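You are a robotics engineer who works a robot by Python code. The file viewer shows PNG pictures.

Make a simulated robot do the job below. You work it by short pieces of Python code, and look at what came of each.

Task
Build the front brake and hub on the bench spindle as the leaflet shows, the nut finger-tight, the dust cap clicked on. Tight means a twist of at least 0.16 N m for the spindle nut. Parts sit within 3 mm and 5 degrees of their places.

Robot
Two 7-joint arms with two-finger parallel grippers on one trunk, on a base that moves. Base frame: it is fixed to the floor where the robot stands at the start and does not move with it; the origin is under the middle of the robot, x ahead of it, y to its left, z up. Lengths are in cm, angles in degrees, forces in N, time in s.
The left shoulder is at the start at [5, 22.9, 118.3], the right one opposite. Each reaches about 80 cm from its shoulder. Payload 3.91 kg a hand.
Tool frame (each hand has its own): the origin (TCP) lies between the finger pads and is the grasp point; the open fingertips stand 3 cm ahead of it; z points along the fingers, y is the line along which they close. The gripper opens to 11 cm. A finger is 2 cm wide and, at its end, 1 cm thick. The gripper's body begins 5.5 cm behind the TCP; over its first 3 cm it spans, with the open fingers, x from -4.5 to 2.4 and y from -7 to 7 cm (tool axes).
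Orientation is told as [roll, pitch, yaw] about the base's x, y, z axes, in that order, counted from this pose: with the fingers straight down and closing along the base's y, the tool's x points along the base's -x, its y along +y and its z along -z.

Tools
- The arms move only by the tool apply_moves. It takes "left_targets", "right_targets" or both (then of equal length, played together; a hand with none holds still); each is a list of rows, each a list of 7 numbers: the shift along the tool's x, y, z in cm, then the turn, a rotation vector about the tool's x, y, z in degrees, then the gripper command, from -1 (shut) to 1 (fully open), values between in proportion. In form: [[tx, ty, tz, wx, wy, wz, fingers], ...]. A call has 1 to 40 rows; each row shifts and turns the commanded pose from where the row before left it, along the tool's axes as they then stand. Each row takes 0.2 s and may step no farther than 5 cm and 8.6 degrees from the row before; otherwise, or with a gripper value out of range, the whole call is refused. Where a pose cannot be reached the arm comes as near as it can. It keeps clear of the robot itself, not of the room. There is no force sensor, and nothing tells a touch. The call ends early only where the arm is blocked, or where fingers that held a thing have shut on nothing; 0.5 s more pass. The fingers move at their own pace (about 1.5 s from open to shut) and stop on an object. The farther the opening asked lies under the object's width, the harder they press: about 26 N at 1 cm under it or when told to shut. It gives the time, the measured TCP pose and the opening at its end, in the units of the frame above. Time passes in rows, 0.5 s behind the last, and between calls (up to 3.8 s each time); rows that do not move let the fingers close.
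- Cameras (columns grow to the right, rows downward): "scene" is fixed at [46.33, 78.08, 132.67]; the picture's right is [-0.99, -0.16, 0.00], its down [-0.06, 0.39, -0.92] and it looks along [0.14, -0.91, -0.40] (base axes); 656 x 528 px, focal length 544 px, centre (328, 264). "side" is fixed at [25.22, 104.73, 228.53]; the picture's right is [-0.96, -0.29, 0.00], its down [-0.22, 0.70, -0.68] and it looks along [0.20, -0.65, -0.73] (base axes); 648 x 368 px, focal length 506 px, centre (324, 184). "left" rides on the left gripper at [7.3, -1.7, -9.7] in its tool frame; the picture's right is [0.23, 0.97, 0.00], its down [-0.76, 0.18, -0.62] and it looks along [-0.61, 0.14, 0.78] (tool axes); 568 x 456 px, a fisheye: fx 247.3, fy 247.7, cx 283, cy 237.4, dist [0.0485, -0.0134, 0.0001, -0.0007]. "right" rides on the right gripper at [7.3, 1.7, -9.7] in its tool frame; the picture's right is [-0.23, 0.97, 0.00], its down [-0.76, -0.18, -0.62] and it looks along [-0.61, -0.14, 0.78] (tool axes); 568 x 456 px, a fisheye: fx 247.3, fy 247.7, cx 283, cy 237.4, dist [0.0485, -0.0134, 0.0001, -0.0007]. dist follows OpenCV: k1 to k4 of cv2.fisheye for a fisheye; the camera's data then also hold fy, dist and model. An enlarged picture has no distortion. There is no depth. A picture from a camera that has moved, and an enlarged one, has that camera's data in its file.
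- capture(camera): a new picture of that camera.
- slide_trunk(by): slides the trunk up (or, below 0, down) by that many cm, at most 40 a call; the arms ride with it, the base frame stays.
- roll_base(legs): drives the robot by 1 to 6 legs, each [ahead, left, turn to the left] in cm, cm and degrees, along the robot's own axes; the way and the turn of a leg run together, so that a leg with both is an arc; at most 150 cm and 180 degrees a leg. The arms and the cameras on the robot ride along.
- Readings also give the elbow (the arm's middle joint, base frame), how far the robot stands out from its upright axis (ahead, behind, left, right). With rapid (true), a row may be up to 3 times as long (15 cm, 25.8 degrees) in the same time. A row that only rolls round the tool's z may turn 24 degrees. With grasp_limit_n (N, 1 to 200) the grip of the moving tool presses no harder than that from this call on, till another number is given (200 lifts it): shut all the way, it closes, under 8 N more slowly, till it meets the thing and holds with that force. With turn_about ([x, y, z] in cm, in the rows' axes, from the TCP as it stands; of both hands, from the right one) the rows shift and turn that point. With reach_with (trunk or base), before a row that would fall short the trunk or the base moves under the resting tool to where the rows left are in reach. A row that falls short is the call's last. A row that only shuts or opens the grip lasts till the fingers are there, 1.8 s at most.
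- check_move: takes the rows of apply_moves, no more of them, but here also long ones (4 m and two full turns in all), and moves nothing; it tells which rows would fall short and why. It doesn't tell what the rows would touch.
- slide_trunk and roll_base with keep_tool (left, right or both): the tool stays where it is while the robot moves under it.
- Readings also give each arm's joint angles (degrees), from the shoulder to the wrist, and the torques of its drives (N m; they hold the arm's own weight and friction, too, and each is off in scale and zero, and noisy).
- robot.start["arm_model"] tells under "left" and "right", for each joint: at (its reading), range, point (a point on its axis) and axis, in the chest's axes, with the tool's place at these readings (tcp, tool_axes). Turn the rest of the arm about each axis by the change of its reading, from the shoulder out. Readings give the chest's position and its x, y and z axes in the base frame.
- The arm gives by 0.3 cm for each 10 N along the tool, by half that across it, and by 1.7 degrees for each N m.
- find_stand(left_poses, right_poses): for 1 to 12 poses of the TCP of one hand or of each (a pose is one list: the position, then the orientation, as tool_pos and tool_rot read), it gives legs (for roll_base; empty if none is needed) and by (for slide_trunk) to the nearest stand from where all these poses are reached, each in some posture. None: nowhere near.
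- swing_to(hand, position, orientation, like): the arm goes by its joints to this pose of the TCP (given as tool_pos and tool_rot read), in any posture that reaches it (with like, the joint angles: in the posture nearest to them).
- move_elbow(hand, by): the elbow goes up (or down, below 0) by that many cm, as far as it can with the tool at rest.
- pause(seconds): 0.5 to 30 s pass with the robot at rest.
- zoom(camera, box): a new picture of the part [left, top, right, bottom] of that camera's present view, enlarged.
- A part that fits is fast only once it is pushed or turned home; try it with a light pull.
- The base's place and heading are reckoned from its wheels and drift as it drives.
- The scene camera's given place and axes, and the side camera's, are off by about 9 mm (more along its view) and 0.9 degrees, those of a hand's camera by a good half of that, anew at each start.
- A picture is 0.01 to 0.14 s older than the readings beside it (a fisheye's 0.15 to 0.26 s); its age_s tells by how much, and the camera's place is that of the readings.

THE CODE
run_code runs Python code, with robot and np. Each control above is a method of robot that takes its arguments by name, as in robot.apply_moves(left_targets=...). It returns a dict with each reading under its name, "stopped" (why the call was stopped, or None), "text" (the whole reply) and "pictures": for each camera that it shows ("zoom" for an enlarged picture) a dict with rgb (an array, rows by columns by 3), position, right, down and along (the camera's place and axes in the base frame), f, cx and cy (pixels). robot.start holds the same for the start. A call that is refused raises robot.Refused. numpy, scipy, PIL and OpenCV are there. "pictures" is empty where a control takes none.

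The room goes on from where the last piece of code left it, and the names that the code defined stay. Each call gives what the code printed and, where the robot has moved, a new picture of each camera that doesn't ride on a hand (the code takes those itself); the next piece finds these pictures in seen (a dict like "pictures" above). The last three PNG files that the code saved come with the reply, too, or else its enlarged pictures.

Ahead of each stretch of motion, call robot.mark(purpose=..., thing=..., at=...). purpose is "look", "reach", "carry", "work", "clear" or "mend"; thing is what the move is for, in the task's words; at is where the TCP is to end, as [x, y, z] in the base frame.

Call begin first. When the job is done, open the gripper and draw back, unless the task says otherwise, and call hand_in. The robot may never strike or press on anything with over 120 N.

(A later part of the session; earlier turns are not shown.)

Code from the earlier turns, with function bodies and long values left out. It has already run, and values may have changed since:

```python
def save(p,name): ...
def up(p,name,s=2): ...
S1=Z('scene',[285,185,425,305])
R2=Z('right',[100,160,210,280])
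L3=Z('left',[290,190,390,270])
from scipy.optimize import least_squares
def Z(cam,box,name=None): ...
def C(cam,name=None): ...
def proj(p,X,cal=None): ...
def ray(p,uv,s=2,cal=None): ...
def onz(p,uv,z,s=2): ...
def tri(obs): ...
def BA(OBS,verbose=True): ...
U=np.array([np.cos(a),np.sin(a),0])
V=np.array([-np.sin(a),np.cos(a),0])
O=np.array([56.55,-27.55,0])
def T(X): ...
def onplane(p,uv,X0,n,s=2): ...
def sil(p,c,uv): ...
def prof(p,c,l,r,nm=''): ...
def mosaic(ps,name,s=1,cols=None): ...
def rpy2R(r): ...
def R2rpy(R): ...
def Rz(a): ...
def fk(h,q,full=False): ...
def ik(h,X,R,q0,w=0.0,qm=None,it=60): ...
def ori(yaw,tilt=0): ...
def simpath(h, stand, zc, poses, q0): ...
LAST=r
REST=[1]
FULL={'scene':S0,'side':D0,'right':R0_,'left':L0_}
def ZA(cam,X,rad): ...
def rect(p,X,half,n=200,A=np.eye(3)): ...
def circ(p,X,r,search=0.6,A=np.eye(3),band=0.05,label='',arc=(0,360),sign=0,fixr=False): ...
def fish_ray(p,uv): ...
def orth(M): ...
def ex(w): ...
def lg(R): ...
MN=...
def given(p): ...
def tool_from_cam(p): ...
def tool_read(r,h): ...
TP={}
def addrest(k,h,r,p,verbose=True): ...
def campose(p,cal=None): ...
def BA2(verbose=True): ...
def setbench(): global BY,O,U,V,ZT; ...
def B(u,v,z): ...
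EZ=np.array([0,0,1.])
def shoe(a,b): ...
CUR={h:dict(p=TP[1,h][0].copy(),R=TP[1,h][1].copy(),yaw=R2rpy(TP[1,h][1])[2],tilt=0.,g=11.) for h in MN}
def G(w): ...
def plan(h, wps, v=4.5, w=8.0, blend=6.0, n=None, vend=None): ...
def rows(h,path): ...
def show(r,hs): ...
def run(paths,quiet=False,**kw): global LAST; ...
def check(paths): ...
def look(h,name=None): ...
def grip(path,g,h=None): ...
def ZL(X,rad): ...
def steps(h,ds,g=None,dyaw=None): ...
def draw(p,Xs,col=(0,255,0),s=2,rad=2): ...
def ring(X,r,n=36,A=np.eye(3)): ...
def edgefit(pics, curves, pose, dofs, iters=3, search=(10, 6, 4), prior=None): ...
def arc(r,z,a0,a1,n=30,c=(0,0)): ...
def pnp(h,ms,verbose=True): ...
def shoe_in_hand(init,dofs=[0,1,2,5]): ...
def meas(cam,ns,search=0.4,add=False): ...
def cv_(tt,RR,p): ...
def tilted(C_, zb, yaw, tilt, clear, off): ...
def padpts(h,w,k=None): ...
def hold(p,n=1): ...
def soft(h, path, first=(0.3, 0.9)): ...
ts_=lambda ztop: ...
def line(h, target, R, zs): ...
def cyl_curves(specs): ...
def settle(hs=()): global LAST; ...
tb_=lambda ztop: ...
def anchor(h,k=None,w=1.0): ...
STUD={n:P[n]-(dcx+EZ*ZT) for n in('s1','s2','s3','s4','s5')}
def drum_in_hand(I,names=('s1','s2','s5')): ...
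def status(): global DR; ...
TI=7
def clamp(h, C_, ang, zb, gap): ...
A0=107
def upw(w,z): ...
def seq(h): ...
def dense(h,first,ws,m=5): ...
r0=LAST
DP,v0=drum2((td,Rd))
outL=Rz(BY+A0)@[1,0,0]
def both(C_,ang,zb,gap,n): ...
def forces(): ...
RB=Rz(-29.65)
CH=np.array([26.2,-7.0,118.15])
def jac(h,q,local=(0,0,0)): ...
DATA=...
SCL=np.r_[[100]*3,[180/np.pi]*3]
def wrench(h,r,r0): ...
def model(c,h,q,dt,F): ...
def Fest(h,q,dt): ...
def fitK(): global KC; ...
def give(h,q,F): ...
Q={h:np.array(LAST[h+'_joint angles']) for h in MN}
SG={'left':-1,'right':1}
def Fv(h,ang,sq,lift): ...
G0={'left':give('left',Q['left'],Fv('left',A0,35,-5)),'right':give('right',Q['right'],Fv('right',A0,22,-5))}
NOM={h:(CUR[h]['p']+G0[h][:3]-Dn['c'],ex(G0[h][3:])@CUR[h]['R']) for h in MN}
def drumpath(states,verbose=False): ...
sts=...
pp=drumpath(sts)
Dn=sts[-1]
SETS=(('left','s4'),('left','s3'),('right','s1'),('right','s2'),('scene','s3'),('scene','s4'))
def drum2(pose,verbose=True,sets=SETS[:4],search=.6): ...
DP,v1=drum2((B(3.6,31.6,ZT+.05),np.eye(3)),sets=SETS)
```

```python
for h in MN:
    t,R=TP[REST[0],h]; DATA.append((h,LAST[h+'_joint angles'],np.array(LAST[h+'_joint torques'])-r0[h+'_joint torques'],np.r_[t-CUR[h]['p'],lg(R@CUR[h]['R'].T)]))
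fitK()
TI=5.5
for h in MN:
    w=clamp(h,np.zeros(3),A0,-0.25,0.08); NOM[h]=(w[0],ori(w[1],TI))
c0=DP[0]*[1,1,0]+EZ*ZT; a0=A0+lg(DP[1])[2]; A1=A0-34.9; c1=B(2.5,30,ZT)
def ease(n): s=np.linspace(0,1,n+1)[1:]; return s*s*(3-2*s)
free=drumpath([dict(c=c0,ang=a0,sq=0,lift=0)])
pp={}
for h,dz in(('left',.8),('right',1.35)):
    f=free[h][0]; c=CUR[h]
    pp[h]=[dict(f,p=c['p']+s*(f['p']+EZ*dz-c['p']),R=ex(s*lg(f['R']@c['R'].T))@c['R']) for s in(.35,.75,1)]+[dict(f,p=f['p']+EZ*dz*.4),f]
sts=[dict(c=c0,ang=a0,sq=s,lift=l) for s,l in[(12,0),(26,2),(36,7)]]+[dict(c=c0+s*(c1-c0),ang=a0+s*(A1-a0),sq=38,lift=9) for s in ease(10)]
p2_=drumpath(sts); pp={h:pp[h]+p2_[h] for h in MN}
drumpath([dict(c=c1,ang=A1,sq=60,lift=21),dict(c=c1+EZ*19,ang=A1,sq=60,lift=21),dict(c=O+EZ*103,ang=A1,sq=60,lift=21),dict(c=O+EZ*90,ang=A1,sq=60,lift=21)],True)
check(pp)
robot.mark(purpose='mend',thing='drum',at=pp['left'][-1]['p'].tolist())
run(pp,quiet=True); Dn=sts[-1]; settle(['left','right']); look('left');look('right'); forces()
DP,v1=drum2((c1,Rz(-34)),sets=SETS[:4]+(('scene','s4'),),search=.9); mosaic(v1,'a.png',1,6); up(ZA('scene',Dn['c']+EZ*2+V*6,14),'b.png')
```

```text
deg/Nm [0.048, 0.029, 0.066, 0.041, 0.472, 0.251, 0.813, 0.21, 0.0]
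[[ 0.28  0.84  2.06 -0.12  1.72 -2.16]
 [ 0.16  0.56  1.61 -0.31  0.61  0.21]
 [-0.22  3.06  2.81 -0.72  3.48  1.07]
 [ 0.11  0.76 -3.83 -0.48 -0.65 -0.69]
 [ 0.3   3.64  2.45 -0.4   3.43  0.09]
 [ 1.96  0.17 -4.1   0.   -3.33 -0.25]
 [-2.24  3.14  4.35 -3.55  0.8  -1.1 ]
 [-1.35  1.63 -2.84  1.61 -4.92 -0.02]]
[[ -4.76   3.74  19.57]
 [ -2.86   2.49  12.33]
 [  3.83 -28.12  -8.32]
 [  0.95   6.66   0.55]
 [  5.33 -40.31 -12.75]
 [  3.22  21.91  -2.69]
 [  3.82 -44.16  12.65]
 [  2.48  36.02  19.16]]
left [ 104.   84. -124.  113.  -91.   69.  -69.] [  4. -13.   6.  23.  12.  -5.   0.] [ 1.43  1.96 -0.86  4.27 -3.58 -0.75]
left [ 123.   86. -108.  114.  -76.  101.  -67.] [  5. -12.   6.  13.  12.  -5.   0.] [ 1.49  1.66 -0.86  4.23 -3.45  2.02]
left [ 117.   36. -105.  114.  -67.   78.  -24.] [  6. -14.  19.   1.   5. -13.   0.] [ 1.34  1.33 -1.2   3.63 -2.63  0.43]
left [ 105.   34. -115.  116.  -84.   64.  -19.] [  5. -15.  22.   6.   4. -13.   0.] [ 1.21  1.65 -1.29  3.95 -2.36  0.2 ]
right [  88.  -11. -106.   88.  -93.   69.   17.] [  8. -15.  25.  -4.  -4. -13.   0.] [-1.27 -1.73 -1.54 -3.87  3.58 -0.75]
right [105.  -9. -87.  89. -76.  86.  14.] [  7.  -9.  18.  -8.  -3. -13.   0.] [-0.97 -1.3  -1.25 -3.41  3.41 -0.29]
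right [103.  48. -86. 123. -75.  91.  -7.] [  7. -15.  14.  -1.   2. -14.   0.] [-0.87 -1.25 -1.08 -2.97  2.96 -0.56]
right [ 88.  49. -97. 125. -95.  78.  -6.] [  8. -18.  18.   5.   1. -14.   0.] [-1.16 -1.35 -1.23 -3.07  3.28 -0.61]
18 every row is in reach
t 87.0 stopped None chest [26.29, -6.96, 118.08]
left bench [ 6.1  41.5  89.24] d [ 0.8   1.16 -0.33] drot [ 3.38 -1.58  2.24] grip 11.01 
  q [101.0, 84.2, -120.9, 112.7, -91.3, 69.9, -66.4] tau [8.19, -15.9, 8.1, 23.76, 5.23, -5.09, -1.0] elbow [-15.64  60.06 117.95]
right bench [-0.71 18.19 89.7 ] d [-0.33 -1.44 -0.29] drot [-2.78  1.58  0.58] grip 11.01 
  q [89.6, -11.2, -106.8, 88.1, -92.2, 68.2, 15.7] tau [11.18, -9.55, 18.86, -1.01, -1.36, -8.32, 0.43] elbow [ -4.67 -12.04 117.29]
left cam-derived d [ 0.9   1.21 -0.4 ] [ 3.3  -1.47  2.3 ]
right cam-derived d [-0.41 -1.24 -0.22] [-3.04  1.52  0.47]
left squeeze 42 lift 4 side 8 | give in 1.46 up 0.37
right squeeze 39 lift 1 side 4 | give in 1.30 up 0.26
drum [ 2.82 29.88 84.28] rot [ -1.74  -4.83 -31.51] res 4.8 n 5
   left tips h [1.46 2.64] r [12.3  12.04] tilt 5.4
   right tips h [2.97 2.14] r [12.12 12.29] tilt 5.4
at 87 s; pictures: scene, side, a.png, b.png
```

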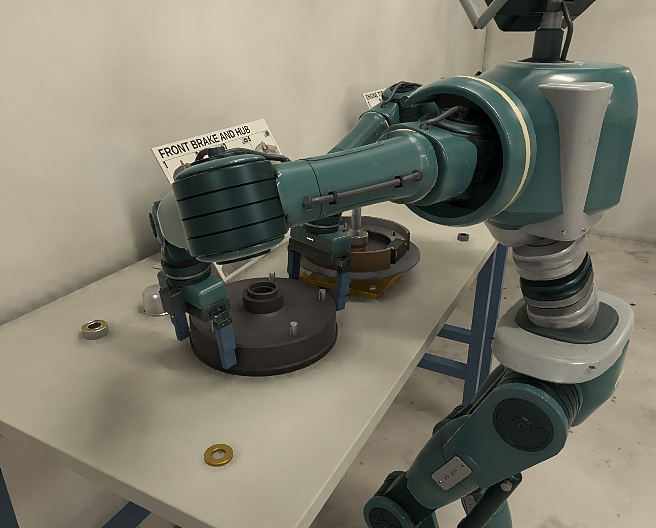

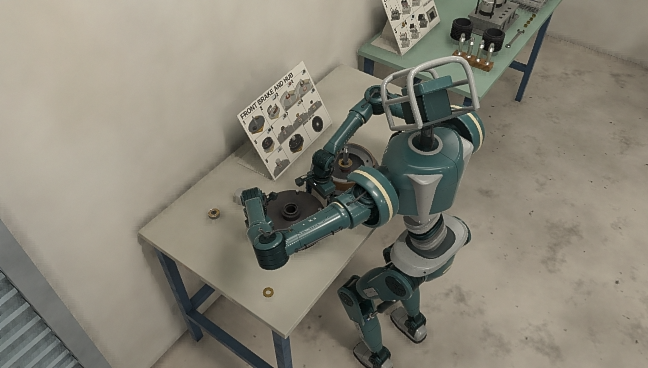

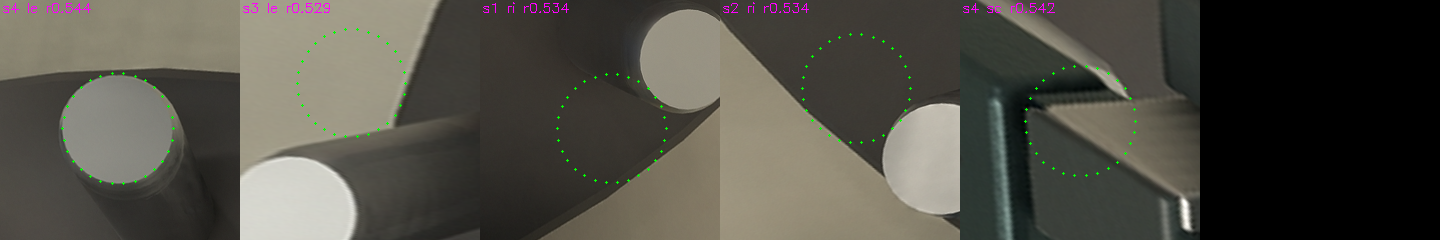

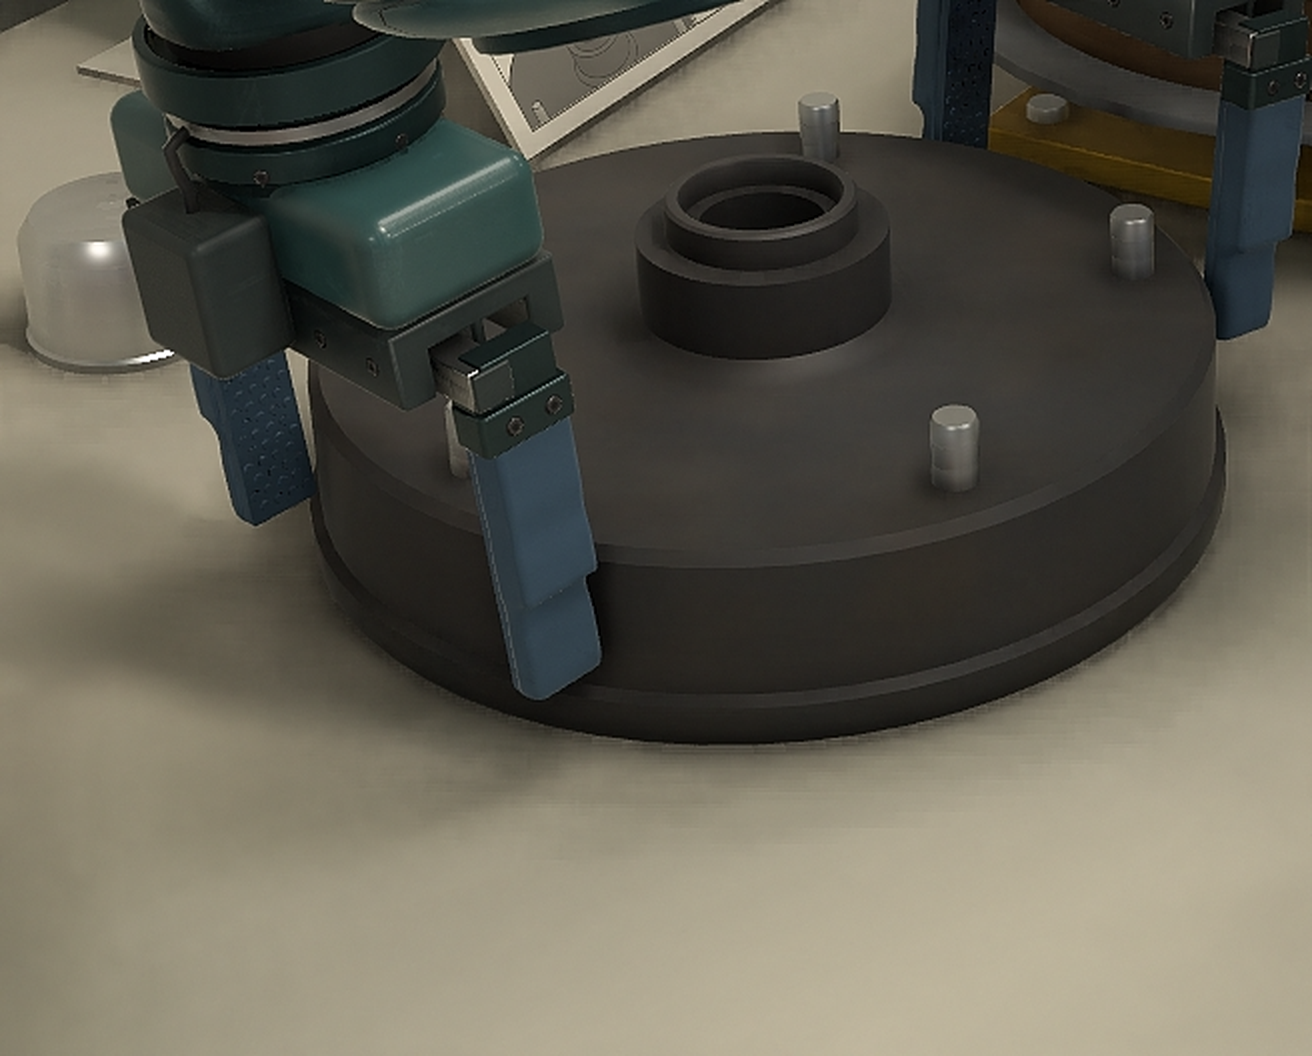

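```python
SETS=(('left','s4'),('left','s3'),('right','s1'),('right','s2'),('scene','s1'),('scene','s2'),('scene','s3'))
DP,v1=drum2((B(2.7,29.9,ZT),Rz(-27)),sets=SETS,search=.9); mosaic(v1,'a.png',1,7)
for h in MN:
    q=LAST[h+'_joint angles']; dt=np.array(LAST[h+'_joint torques'])-r0[h+'_joint torques']; F=Fest(h,q,dt)
    print(h,F,'dt',dt,'fit',jac(h,q,(1,0,3))[:3].T@F, 'yaw',R2rpy(TP[REST[0],h][1])[2]-BY)
```

```text
drum [ 2.93 29.86 84.16] rot [  0.03   0.04 -27.61] res 1.4 n 7
   left tips h [2.05 2.24] r [12.18 12.18] tilt 5.4
   right tips h [2.6  2.77] r [12.29 12.15] tilt 5.4
left [-17.49 -38.61   4.21] dt [  5.57 -11.19   2.7   21.49   5.19  -4.96  -1.03] fit [  2.5  -10.6    4.01  14.01   7.44  -5.06   0.07] yaw 74.96637447657221
right [19.53 33.64  1.22] dt [-0.9  -9.8  12.76 -2.38 -1.39 -8.08  0.43] fit [  0.44 -10.83  12.22  -1.5   -1.46  -8.38  -0.03] yaw -106.8081701340202
at 87 s; pictures: a.png
```

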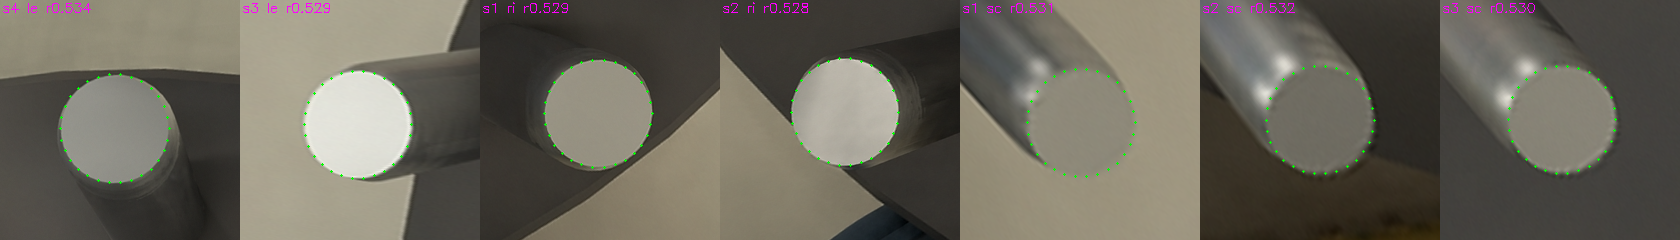

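```python
c1=B(2.7,30,ZT)
sts=[dict(c=c1,ang=a,sq=s,lift=l) for a,s,l in[(73,43,11),(73.5,50,14),(74,56,18),(74,60,22)]]
pp=drumpath(sts); check(pp)
robot.mark(purpose='carry',thing='drum',at=clamp('left',O,67,90,0)[0].tolist())
run(pp,quiet=True); Dn=sts[-1]; settle(['left','right']); look('left');look('right'); forces()
DP,v1=drum2(DP,sets=SETS); mosaic(v1,'a.png',1,7)
```

```text
4 every row is in reach
time: 88.3
left_tool_pos: [76.24, 10.22, 89.35]
left_tool_rot: [1.1, 4.9, 58.0]
left_grip_width: 10.83
left_joint angles: [100.1, 84.5, -119.9, 113.3, -92.1, 70.2, -64.4]
left_joint torques: [7.13, -3.06, 5.57, 2.91, 0.48, -0.58, -0.11]
left_elbow: [61.38, 34.6, 118.08]
right_tool_pos: [62.63, -10.11, 89.82]
right_tool_rot: [0.8, 3.8, -124.2]
right_grip_width: 10.85
right_joint angles: [89.8, -12.0, -106.8, 86.4, -90.9, 69.7, 13.4]
right_joint torques: [10.47, 0.36, 7.48, 1.12, -0.28, -0.74, -0.15]
right_elbow: [49.36, -37.08, 117.33]
left joints allow a turn about the tool's z of: [100.0, -230.0]
right joints allow a turn about the tool's z of: [160.0, -180.0]
trunk travel left (down, up): [-40.0, 10.3]
robot x, y, heading: [25.94, -6.88, -29.6]
stands out: [42.1, 29.5, 59.8, 29.5]
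chest position: [26.19, -7.02, 118.15]
chest axes: [[0.869, -0.4949, 0.0001], [0.4949, 0.869, -0.0002], [0.0, 0.0003, 1.0]]
stopped in row 4 (left hand): the arm was blocked; the commanded pose is now the measured one
t 88.3 stopped stopped in row 4 (left hand): the arm was blocked; the commanded pose is now the measured one chest [26.19, -7.02, 118.15]
left bench [ 5.97 41.67 89.35] d [ 1.27  2.03 -0.76] drot [ 5.57 -2.73  1.62] grip 10.83 
  q [100.1, 84.5, -119.9, 113.3, -92.1, 70.2, -64.4] tau [7.13, -3.06, 5.57, 2.91, 0.48, -0.58, -0.11] elbow [-15.84  60.1  118.08]
right bench [-0.52 18.08 89.82] d [-1.1  -2.08 -0.94] drot [-5.89  3.63 -0.61] grip 10.85 
  q [89.8, -12.0, -106.8, 86.4, -90.9, 69.7, 13.4] tau [10.47, 0.36, 7.48, 1.12, -0.28, -0.74, -0.15] elbow [ -4.58 -11.71 117.33]
Traceback (most recent call last):
  File "code68", line 5, in <module>
    run(pp,quiet=True); Dn=sts[-1]; settle(['left','right']); look('left');look('right'); forces()
    ~~~^^^^^^^^^^^^^^^
  File "code18", line 54, in run
    if r['stopped']: print(r['text']); show(r,paths); raise RuntimeError('stopped')
                                                      ^^^^^^^^^^^^^^^^^^^^^^^^^^^^^
RuntimeError: stopped
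at 88 s; pictures: scene, side
```

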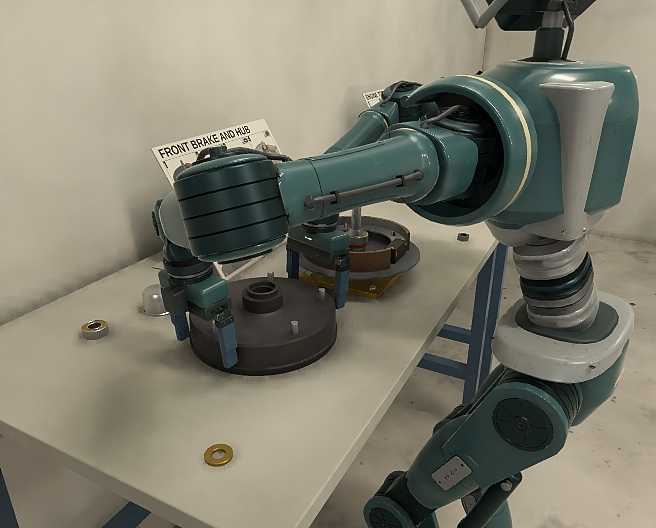

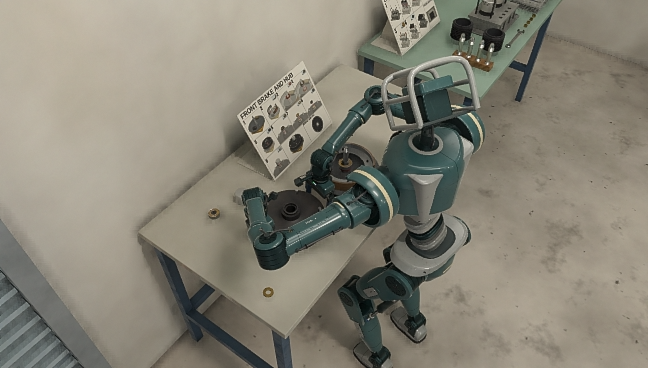

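```python
settle(['left','right']); look('left');look('right')
for h in MN:
    anchor(h); R=CUR[h]['R']; CUR[h]['tilt']=np.degrees(np.arcsin(R[2,0])); CUR[h]['yaw']=R2rpy(R)[2]; print(h,CUR[h]['yaw']-BY,CUR[h]['tilt'])
DP,v1=drum2(DP,sets=SETS)
print('edge',T(onz(R2,(0,30),ZT)),T(onz(R2,(1130,108),ZT)),T(onz(L3,(1005,270),ZT)),T(onz(L3,(590,3),ZT)))
print('plate r',[np.hypot(*T(onz(S1,uv,89.5))[:2]).round(2) for uv in[(95,597),(1231,600),(690,815),(400,783),(1000,762)]])
print('robot',T(np.array(LAST['chest position'])),LAST['robot x, y, heading'][2]-BY)
ps=ZA('scene',DP[0]+EZ*2+V*5-U*8,7)
for r_,z_ in[(12.45,0),(12.45,1.3),(12.15,1.6),(12.15,5.3)]: draw(ps,DP[0]+arc(r_,z_,90,200,30),rad=1)
up(ps['_v'],'a.png',1)
pe=ZA('scene',B(-21.7,30,ZT),16); draw(pe,[B(-21.8,v,z) for v in range(10,52,2) for z in(ZT,ZT-2.5)]); up(pe['_v'],'b.png',1)
up(FULL['right'],'c.png')
```

```text
t 88.9 stopped None chest [26.18, -7.03, 118.18]
left bench [ 5.98 41.69 89.33] d [ 1.29  2.05 -0.78] drot [ 5.01 -2.5   1.53] grip 10.83 
  q [100.2, 84.7, -119.8, 113.0, -91.4, 70.0, -65.1] tau [7.2, -3.17, 5.66, 3.41, 0.72, -0.6, -0.2] elbow [-15.73  60.34 117.75]
right bench [-0.49 18.05 89.79] d [-1.08 -2.11 -0.97] drot [-5.2   3.05 -0.63] grip 10.85 
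  q [89.7, -11.4, -106.7, 87.0, -91.3, 69.1, 13.6] tau [10.35, 0.79, 7.21, 1.39, -0.19, -0.7, -0.09] elbow [ -4.79 -11.96 117.19]
left cam-derived d [ 1.3   1.93 -0.75] [ 5.03 -2.54  1.62]
right cam-derived d [-1.18 -1.98 -0.92] [-5.19  3.26 -0.58]
left 76.37429651985772 5.483262696402481
right -105.75127026154058 4.643233979809163
drum [ 3.04 29.8  84.19] rot [  0.11   0.01 -26.53] res 1.2 n 7
   left tips h [2.15 2.33] r [12.26 12.24] tilt 5.5
   right tips h [2.65 2.81] r [12.42 12.21] tilt 4.6
edge [-21.28 -43.55  84.14] [-21.97 -13.9   84.14] [-21.9   64.68  84.14] [-21.87  52.21  84.14]
plate r [np.float64(13.45), np.float64(13.42), np.float64(13.45), np.float64(13.34), np.float64(12.74)]
robot [-36.07   9.47 118.18] -11.16494767914773
at 89 s; pictures: scene, side, a.png, b.png, c.png
```

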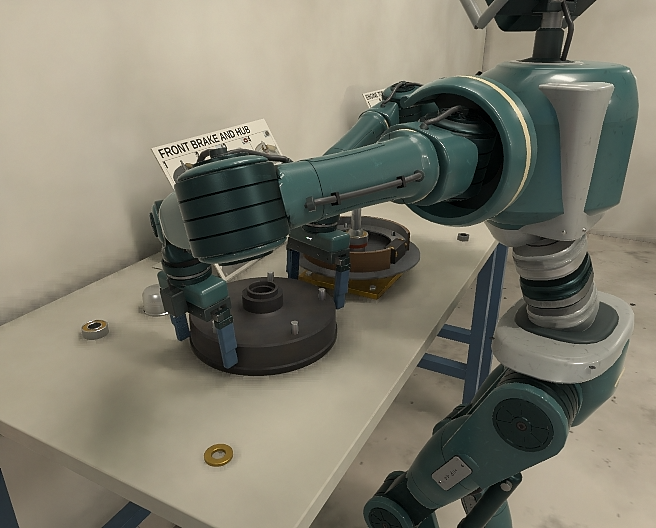

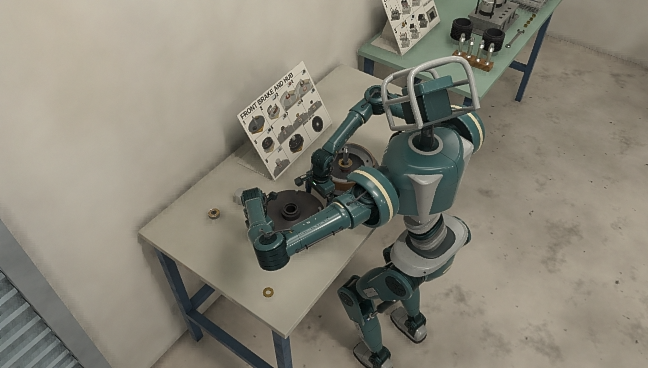

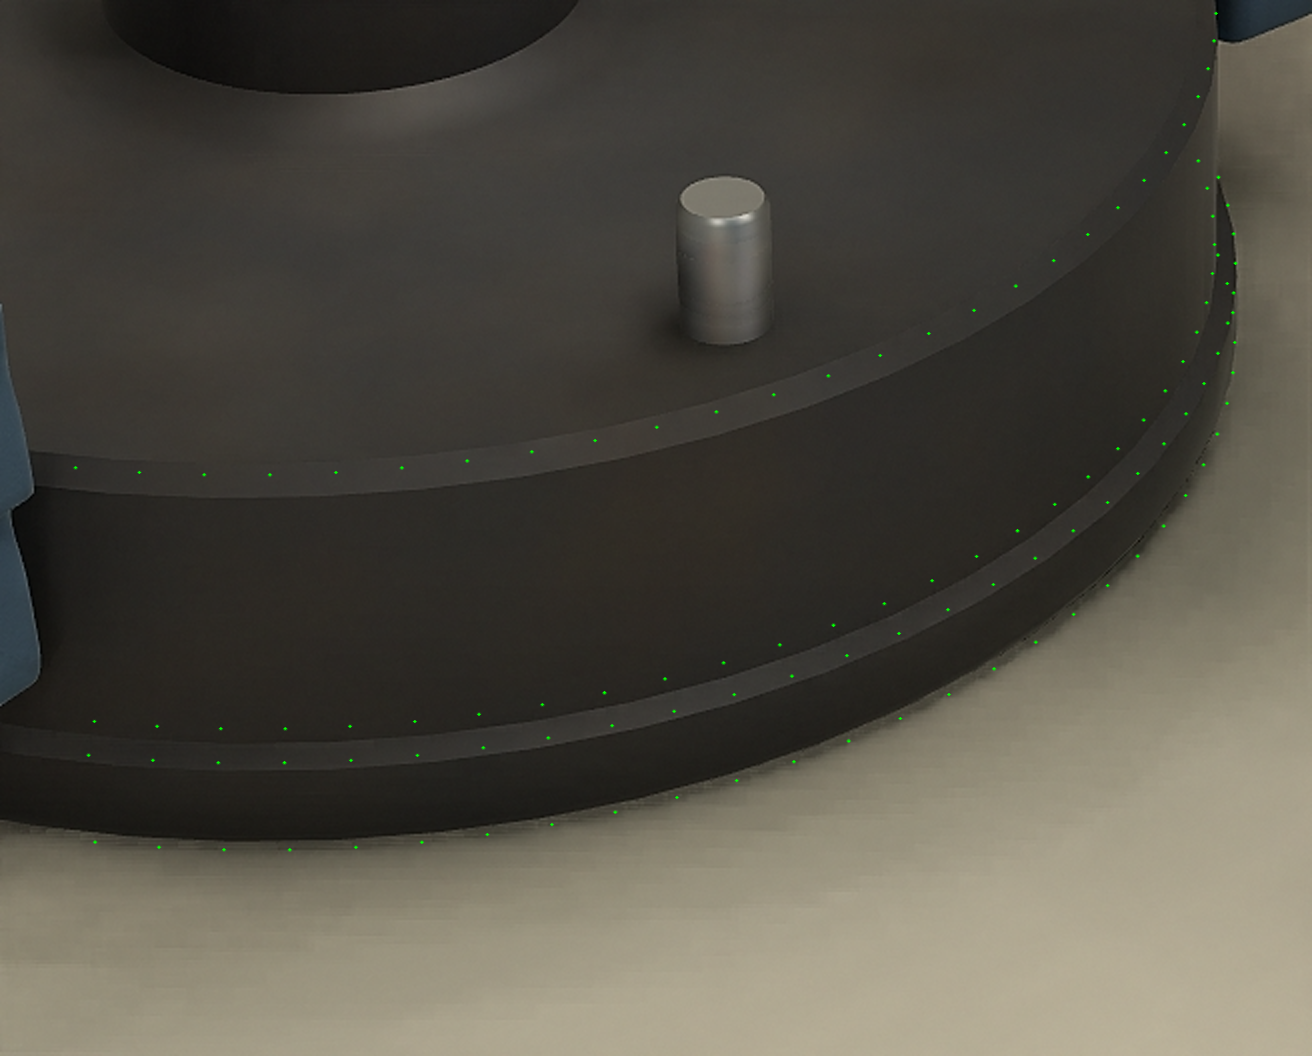

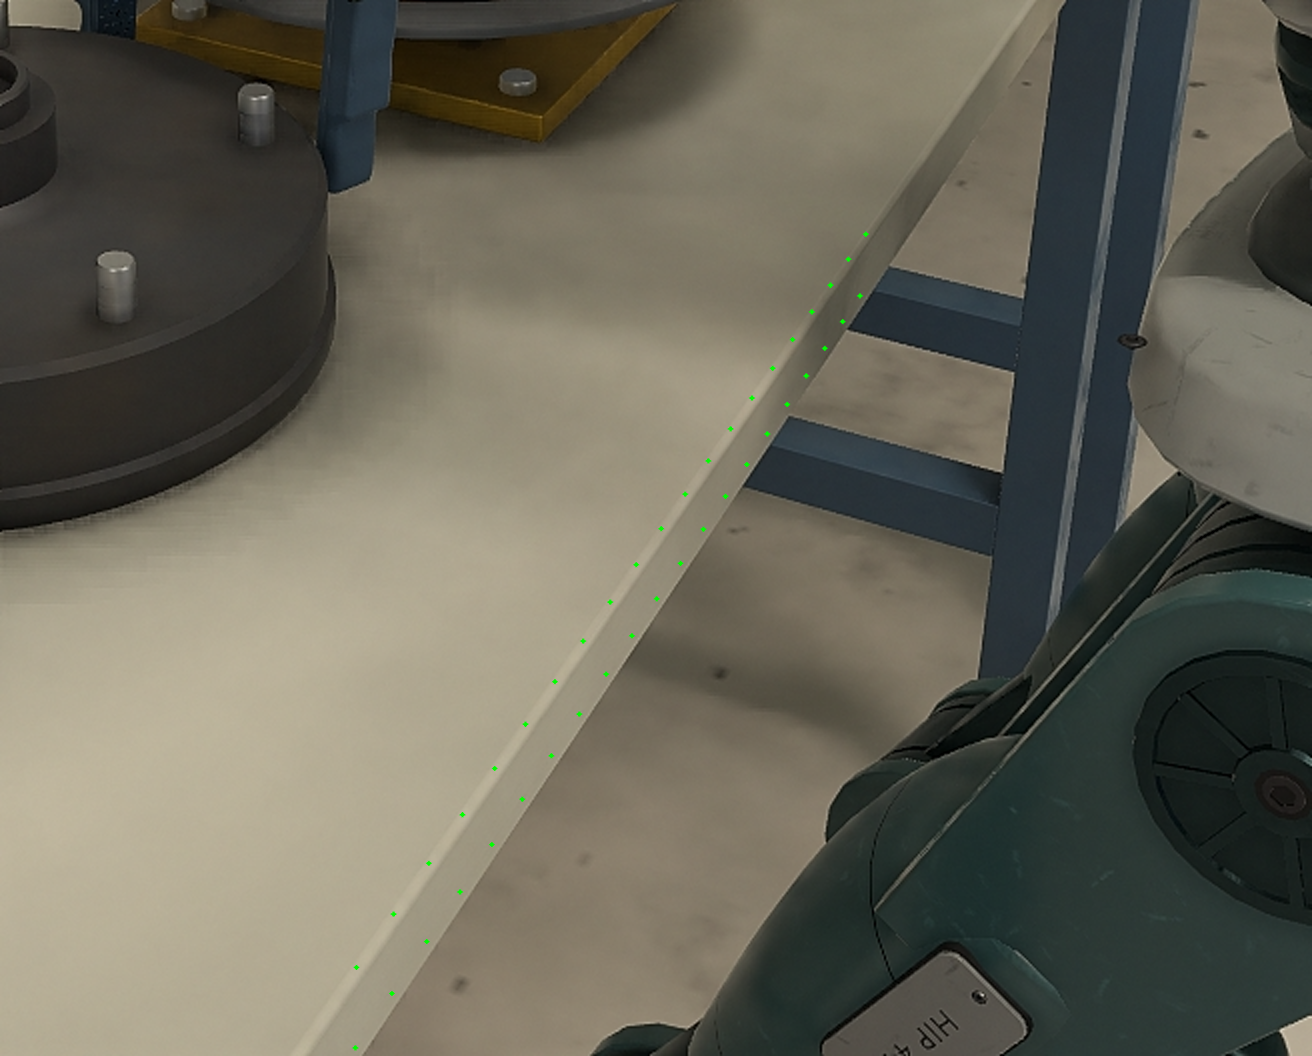

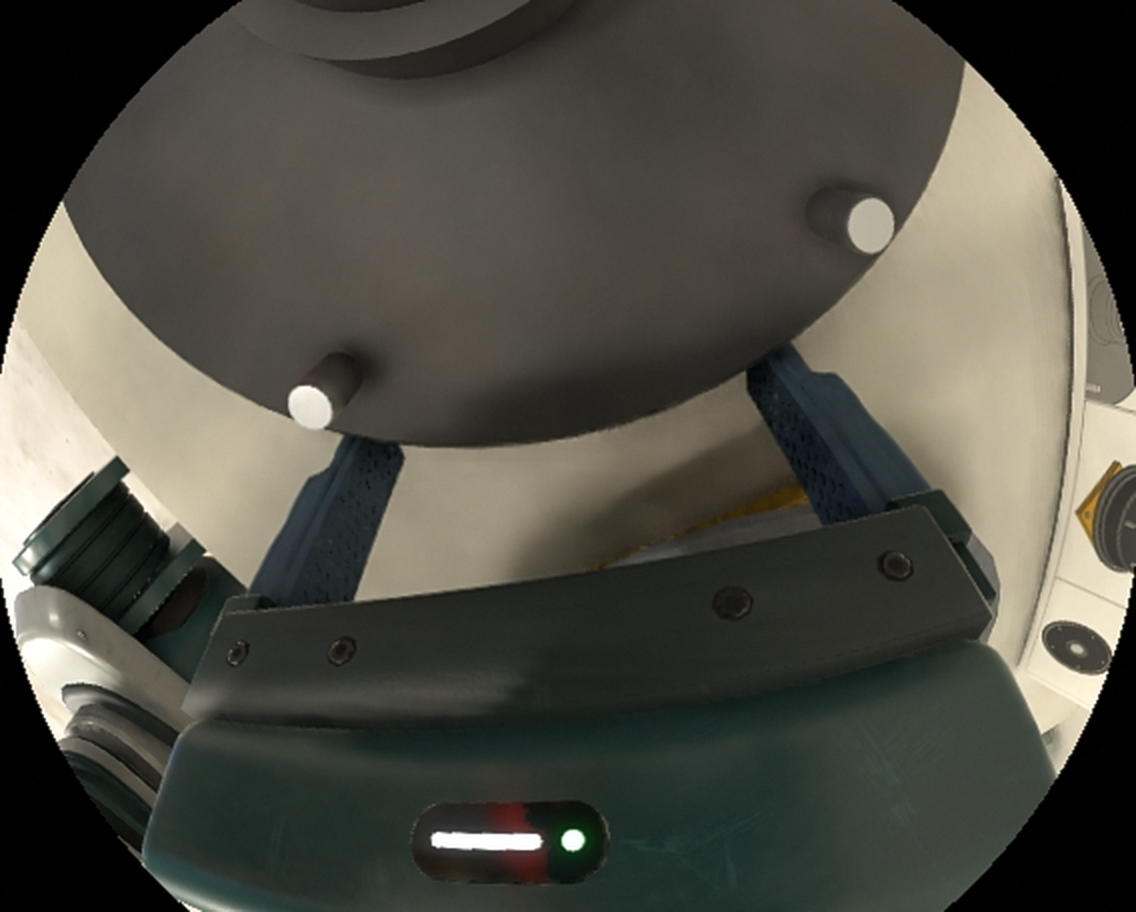

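```python
base_={'left':[7.2,-2.6,5.6,2.2,0.2,-0.2,0],'right':[10.4,1.0,6.7,1.3,-0.1,-0.25,0]}
DATA.append(('left',[101.0,84.2,-120.9,112.7,-91.3,69.9,-66.4],np.array([8.19,-15.9,8.1,23.76,5.23,-5.09,-1.0])-base_['left'],[.85,1.18,-.37,3.34,-1.52,2.27]))
DATA.append(('right',[89.6,-11.2,-106.8,88.1,-92.2,68.2,15.7],np.array([11.18,-9.55,18.86,-1.01,-1.36,-8.32,0.43])-base_['right'],[-.37,-1.34,-.25,-2.9,1.55,.52]))
# fit give, forces and the torque scales together
def fitK2():
    global KC,TS
    n=len(DATA); c0=np.array([.05,.04,.05,.05,.3,.25,1.5,.2,.01]); Js=[jac(h,q,(1,0,3))[[0,1,2,5]].T for h,q,dt,d in DATA]; J0=[jac(h,q) for h,q,dt,d in DATA]; Zs=[(RB@fk(h,q)[1])[:,2] for h,q,dt,d in DATA]
    def res(x):
        c=x[:9]; S={'left':x[9:16],'right':x[16:23]}; F=x[23:].reshape(n,4); out=[(c-c0)/np.array([.04,.04,.05,.05,.15,.15,.5,.1,.05]),(x[9:23]-1)/.15]
        for i,(h,q,dt,d) in enumerate(DATA):
            tau=Js[i]@F[i]; g=-J0[i]@(np.radians(c[:7])*tau)*SCL; z=Zs[i]; f=F[i,:3]; g[:3]-=c[7]*z*(z@f)/10+c[8]*(f-z*(z@f))/10
            out+=[(tau*S[h]-dt)/np.array([.8,.8,.5,.7,.25,.25,.08]),(g-d)/np.array([.1]*3+[.2]*3)]
        return np.concatenate(out)
    s=least_squares(res,np.r_[c0,np.ones(14),np.concatenate([np.r_[Fest(h,q,dt),0] for h,q,dt,d in DATA])]); KC=s.x[:9]; TS={'left':s.x[9:16],'right':s.x[16:23]}
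    print(KC.round(3).tolist(),TS,'rms',np.sqrt(np.mean(s.fun**2))); print(s.x[23:].reshape(n,4))
fitK2()
from scipy.optimize import brentq
def hpose(h,c,ang,ro,ho,ri,hi,al):
    # hand pose from its two front fingertip corners (outer = toward the robot); a height of None rests that finger's edge under the rim
    o=Rz(BY+ang)@[1,0,0]*(1 if h=='left' else -1); w=-(Rz(BY+ang-90)@[1,0,0]); hs=[-1 if ho is None else ho,-1 if hi is None else hi]
    for it in range(8):
        f=lambda th:(c+o*ro*np.cos(th)+w*ro*np.sin(th)+EZ*hs[0],c+o*ri*np.cos(th)-w*ri*np.sin(th)+EZ*hs[1])
        th=brentq(lambda th:np.linalg.norm(np.subtract(*f(th)))-11.1,.1,1); Po,Pi=f(th)
        y=(Po-Pi)/11.1*(1 if h=='left' else -1); z0=-EZ+y*y[2]; z0/=np.linalg.norm(z0); R=np.array([np.cross(y,z0),y,z0]).T@ex([0,al,0])
        for k,(Pk,hk) in enumerate(((Po,ho),(Pi,hi))):
            if hk is None: s=brentq(lambda s:np.hypot(*(Pk-s*R[:,2]-c)[:2])-12.42,-1,6); hs[k]=s*R[2,2]
    return (Po+Pi)/2-R@[1,0,3],R,hs
def box(xs,ys,zs,n=5): return np.array(np.meshgrid(np.linspace(*xs,n),np.linspace(*ys,n),np.linspace(*zs,n))).reshape(3,-1).T
HAND=np.concatenate([box((-1,1),(s*5.5,s*6.55),(.7,3)) for s in(-1,1)]+[box((-1.3,1.3),(s*5.5,s*7.1),(-5.5,-4.3)) for s in(-1,1)]+[box((-1,1),(s*5.5,s*7.05),(-4.3,.7)) for s in(-1,1)]+[box((-2.4,2.4),(-5.7,5.7),(-11,-5.5),7),box((-4.5,-2.4),(-1.7,1.7),(-10,-6)),box((6,10.3),(-3.5,3.5),(-13,-8.5))])
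def clear(p,R):
    X=(p+HAND@R.T-O)@np.array([U,V,EZ]).T; r=np.hypot(X[:,0],X[:,1])
    d=lambda a,b:np.where((a>0)|(b>0),np.hypot(np.maximum(a,0),np.maximum(b,0)),np.maximum(a,b)).min()
    return np.array([d(-21.9-X[:,0],X[:,2]-ZT),d(r-13.45,X[:,2]-89.5),d(r-11.2,X[:,2]-93.6)])
KF=[('start',B(3,29.8,ZT),90,12.25,2.4,12.25,2.4,6),('d1',B(-7,30,ZT),90,12.25,2.4,12.25,2.4,15),('d2',B(-13,30.5,ZT),90,12.25,2.4,12.25,2.4,27),('edge',B(-18,31,ZT),90,12.25,2.4,12.25,2.4,35),
('out',B(-18,31,ZT),90,13.2,-1.6,12.8,2.4,38),('under',B(-18,31,ZT),90,11.4,None,12.25,2.4,38),('far',B(-30,27,ZT),90,11.4,None,12.25,2.4,38),('in_out',B(-30,27,ZT),90,11.4,None,13.2,-1.7,40),('all',B(-30,27,ZT),90,11.4,None,11.4,None,40),
('up',B(-26,26,92),90,11.4,None,11.4,None,40),('up2',B(-15,20,104),88,11.4,None,11.4,None,40),('over',B(0,0,104),82,11.4,None,11.4,None,40),('low',B(0,0,92.3),82,11.4,None,11.4,None,40)]
for h in MN:
    q=np.array(LAST[h+'_joint angles']); Rb=Rz(BY); ch=B(-55,17,118.15)
    for k in KF:
        p,R,hs=hpose(h,*k[1:]); q,e=ik(h,Rb.T@(p-ch),Rb.T@R,q,w=.1); pts=fk(h,q,True)[2]
        print('%-5s %-6s'%(h,k[0]),np.round(q),'e%.1f'%e,'clear',clear(p,R),'hs',np.array(hs),'elb',np.round(pts[3]),'wr',np.round(pts[5]))
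```

```text
[0.051, 0.047, 0.05, 0.054, 0.352, 0.314, 1.858, 0.259, -0.08] {'left': array([1.09, 1.03, 0.88, 1.18, 0.57, 1.19, 0.99]), 'right': array([0.92, 0.97, 0.98, 0.91, 0.97, 0.89, 0.9 ])} rms 0.7059435292166796
[[ -5.98   3.7   20.99   0.05]
 [ -3.5    2.59  13.35   0.02]
 [ -1.48 -25.39  -1.11   0.17]
 [  1.5    7.36  -1.52  -0.16]
 [ -1.6  -36.17  -3.49   0.3 ]
 [  4.95  23.34  -5.1   -0.34]
 [ -3.56 -40.34  23.97   0.03]
 [  3.96  39.32  17.02  -0.51]
 [-26.77 -40.42   7.42  -1.04]
 [ 21.39  36.03  -0.59  -0.58]]
left  start  [  87.   35. -104.   63.  -80.   72.  -63.] e0.0 clear [ 2.19 21.43 22.13] hs [2.4 2.4] elb [32. 39. -2.] wr [ 58.  27. -10.]
left  d1     [ 82.  55. -98.  93. -83.  67. -55.] e0.0 clear [ 1.88 24.08 24.75] hs [2.4 2.4] elb [24. 47. -3.] wr [ 48.  31. -11.]
left  d2     [ 73.  68. -92. 103. -76.  60. -63.] e0.0 clear [ 1.49 28.47 29.27] hs [2.4 2.4] elb [18. 51. -4.] wr [ 42.  35. -12.]
left  edge   [ 64.  78. -88. 110. -68.  54. -72.] e0.0 clear [ 1.25 30.01 32.26] hs [2.4 2.4] elb [13. 53. -4.] wr [ 37.  38. -14.]
left  out    [ 52.  85. -86. 114. -64.  31. -98.] e0.0 clear [ 0.81 30.91 33.16] hs [-1.6  2.4] elb [ 9. 54. -3.] wr [ 31.  40. -18.]
left  under  [ 51.  84. -85. 118. -75.  28. -80.] e0.0 clear [ 0.83 30.17 32.42] hs [-1.15  2.4 ] elb [ 9. 54. -3.] wr [ 31.  39. -18.]
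left  far    [  39.   95.  -91.  139. -115.   15.  -49.] e0.0 clear [ 2.12 31.33 33.58] hs [-1.15  2.4 ] elb [ 5. 54.  0.] wr [ 19.  35. -18.]
left  in_out [ 38.  88. -83. 129. -79.  30. -65.] e0.0 clear [ 0.88 31.85 34.1 ] hs [-1.29 -1.7 ] elb [ 7. 54. -2.] wr [ 24.  36. -19.]
left  all    [ 37.  86. -80. 128. -79.  35. -70.] e0.0 clear [ 1.05 30.32 32.57] hs [-1.37 -1.37] elb [ 8. 54. -3.] wr [ 25.  35. -19.]
left  up     [ 47.  86. -71. 132. -73.  48. -61.] e0.0 clear [ 5.2  27.45 29.68] hs [-1.37 -1.37] elb [ 8. 54. -2.] wr [ 29.  34. -11.]
left  up2    [ 69.  61. -63. 115. -69.  71. -43.] e0.0 clear [17.2  21.76 21.59] hs [-1.37 -1.37] elb [21. 49. -5.] wr [41. 28.  1.]
left  over   [ 84.  11. -75.  57. -70.  74. -56.] e0.0 clear [17.2  11.84  7.89] hs [-1.37 -1.37] elb [36. 27. -3.] wr [58.  8.  1.]
left  low    [ 74.   9. -80.  52. -71.  66. -66.] e0.0 clear [5.5  0.14 0.18] hs [-1.37 -1.37] elb [35. 26. -8.] wr [ 58.   8. -11.]
right start  [ 83.  -0. -98.  44. -85.  75. -46.] e0.0 clear [2.19 3.28 1.88] hs [2.4 2.4] elb [ 36. -21.  -4.] wr [ 58.  -1. -10.]
right d1     [ 81.  19. -97.  84. -91.  66. -25.] e0.0 clear [1.88 2.72 1.42] hs [2.4 2.4] elb [ 35. -31.  -5.] wr [ 48.  -5. -11.]
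right d2     [ 75.  29. -94. 102. -97.  56. -19.] e0.0 clear [1.49 3.13 2.77] hs [2.4 2.4] elb [ 32. -36.  -7.] wr [ 42.  -8. -12.]
right edge   [  68.   35.  -92.  113. -104.   49.  -14.] e0.0 clear [1.25 4.52 4.83] hs [2.4 2.4] elb [ 30. -39. -10.] wr [ 37. -10. -14.]
right out    [  54.   41.  -88.  121. -138.   44.  -12.] e0.0 clear [0.81 4.86 6.34] hs [-1.6  2.4] elb [ 25. -42. -14.] wr [ 31. -12. -18.]
right under  [  49.   37.  -82.  121. -142.   52.   -6.] e0.0 clear [0.83 5.66 7.29] hs [-1.15  2.4 ] elb [ 25. -40. -17.] wr [ 31. -11. -18.]
right far    [  17.   45.  -68.  142. -160.   62.  -11.] e0.0 clear [ 2.12 13.4  15.57] hs [-1.15  2.4 ] elb [ 12. -44. -22.] wr [ 19. -15. -18.]
right in_out [  21.   46.  -65.  133. -133.   57.  -10.] e0.0 clear [ 0.88 11.25 13.5 ] hs [-1.29 -1.7 ] elb [ 14. -44. -21.] wr [ 24. -16. -19.]
right all    [  26.   45.  -69.  131. -128.   57.  -18.] e0.0 clear [ 1.05 11.47 13.7 ] hs [-1.37 -1.37] elb [ 16. -44. -20.] wr [ 25. -15. -19.]
right up     [  41.   47.  -65.  134. -112.   63.  -15.] e0.0 clear [5.2  9.35 9.87] hs [-1.37 -1.37] elb [ 21. -44. -16.] wr [ 29. -16. -11.]
right up2    [ 64.  52. -58. 120. -81.  71. -26.] e0.0 clear [17.2  11.84  7.8 ] hs [-1.37 -1.37] elb [ 24. -46.  -8.] wr [ 39. -22.   1.]
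right over   [ 73.  57. -62.  77. -66.  83. -64.] e0.0 clear [17.2  11.84  7.89] hs [-1.37 -1.37] elb [ 23. -48.  -5.] wr [ 52. -42.   1.]
right low    [ 63.  56. -68.  73. -66.  72. -75.] e0.0 clear [5.5  0.14 0.18] hs [-1.37 -1.37] elb [ 22. -47.  -8.] wr [ 52. -42. -11.]
at 89 s; pictures: none, as the robot has not moved
```

```python
def pstate(h,p,R,g=11):
    c=CUR[h]; y=np.degrees(np.arctan2(R[1,1],R[0,1]))-90; y+=360*np.round((c['yaw']-y)/360)
    return dict(p=p,R=R,yaw=y,tilt=np.degrees(np.arcsin(R[2,0])),g=g)
c0=DP[0]*[1,1,0]+EZ*ZT
pp={h:[pstate(h,*hpose(h,c0,a,r_,2.4,r_,2.4,5.5)[:2]) for a,r_ in[(75.5,12.6),(77,13.1),(81,13.2),(86,13.2),(89,13.2),(90,13.2)]] for h in MN}
print([clear(q['p'],q['R']) for q in pp['right']]); check(pp)
robot.mark(purpose='mend',thing='drum',at=pp['left'][-1]['p'].tolist())
run(pp)
def leg(u,v,hd):
    h0=LAST['robot x, y, heading'][2]+WD[2]; d=Rz(-h0)@(B(u,v,0)-CH*[1,1,0]); th=BY+hd-h0; a=np.radians(th)
    d=Rz(-th/2)@d*((a/2)/np.sin(a/2) if abs(a)>1e-6 else 1); return [[float(d[0]),float(d[1]),float(th)]]
WD=np.zeros(3); lg_=leg(-57,22,0); print(lg_)
LAST=robot.roll_base(legs=lg_,keep_tool='both'); REST[0]+=1; print(LAST['text'])
settle(['left','right']); look('left','a.png'); look('right','b.png')
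```

```text
[array([2.21, 2.58, 1.76]), array([2.21, 2.21, 1.46]), array([2.21, 2.65, 1.43]), array([2.21, 2.86, 1.44]), array([2.21, 2.41, 1.42]), array([2.21, 2.27, 1.42])]
6 every row is in reach
t 90.4 stopped None chest [26.16, -7.05, 118.18]
left bench [ 3.03 42.86 89.65] d [-0.08 -0.19  0.22] drot [-0.28 -0.22 -0.34] grip 10.86 
  q [99.4, 93.5, -118.4, 119.8, -95.6, 70.1, -52.6] tau [4.9, -1.72, 5.69, 1.8, -0.01, -0.21, 0.08] elbow [-20.7   61.66 117.16]
right bench [ 3.04 16.49 89.42] d [-0.02 -0.05 -0.01] drot [0.16 0.16 0.25] grip 10.85 
  q [87.8, -8.9, -105.6, 80.4, -88.2, 69.1, -12.3] tau [11.11, 0.18, 6.72, 0.96, 0.0, -0.22, -0.03] elbow [ -4.72 -13.4  116.5 ]
[[-22.089794884869118, 10.413555770856085, 11.16494767914773]]
time: 95.8
left_tool_pos: [73.3, 12.97, 89.6]
left_tool_rot: [0.3, 5.9, 71.7]
left_grip_width: 10.86
left_joint angles: [88.5, 26.0, -108.6, 55.2, -74.3, 71.0, -63.9]
left_joint torques: [17.19, 0.07, 4.84, -1.02, 0.0, -0.18, 0.09]
left_elbow: [52.68, 34.25, 116.72]
right_tool_pos: [65.05, -12.11, 89.47]
right_tool_rot: [-0.3, 5.7, -108.1]
right_grip_width: 10.85
right_joint angles: [84.5, 5.7, -101.5, 44.2, -80.3, 74.4, -52.7]
right_joint torques: [16.09, 1.1, 4.74, 0.92, -0.03, -0.23, 0.0]
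right_elbow: [36.61, -22.49, 114.45]
trunk travel left (down, up): [-40.0, 10.3]
robot x, y, heading: [9.62, 11.53, -18.5]
stands out: [67.0, 29.5, 41.7, 30.9]
chest position: [9.85, 11.82, 117.93]
chest axes: [[0.95, -0.3124, 0.0], [0.3124, 0.95, -0.0002], [0.0, 0.0002, 1.0]]
t 96.3 stopped None chest [9.85, 11.8, 117.93]
left bench [ 2.31 43.34 89.59] d [-0.61  0.49  0.16] drot [-0.29  0.41  0.11] grip 10.86 
  q [88.5, 26.0, -108.6, 55.3, -74.3, 71.0, -63.8] tau [17.79, 0.89, 4.99, -1.09, 0.02, -0.08, 0.01] elbow [-23.98  57.01 116.72]
right bench [ 2.42 16.92 89.48] d [-0.47  0.55  0.05] drot [0.28 0.22 0.36] grip 10.85 
  q [84.5, 5.7, -101.5, 44.2, -80.4, 74.4, -52.7] tau [15.98, 1.1, 4.9, 0.83, 0.02, -0.22, 0.01] elbow [-21.29  -1.9  114.45]
left cam-derived d [-0.54  0.49  0.25] [-0.26  0.33  0.03]
right cam-derived d [-0.47  0.41  0.24] [0.18 0.11 0.35]
at 96 s; pictures: scene, side, a.png, b.png
```

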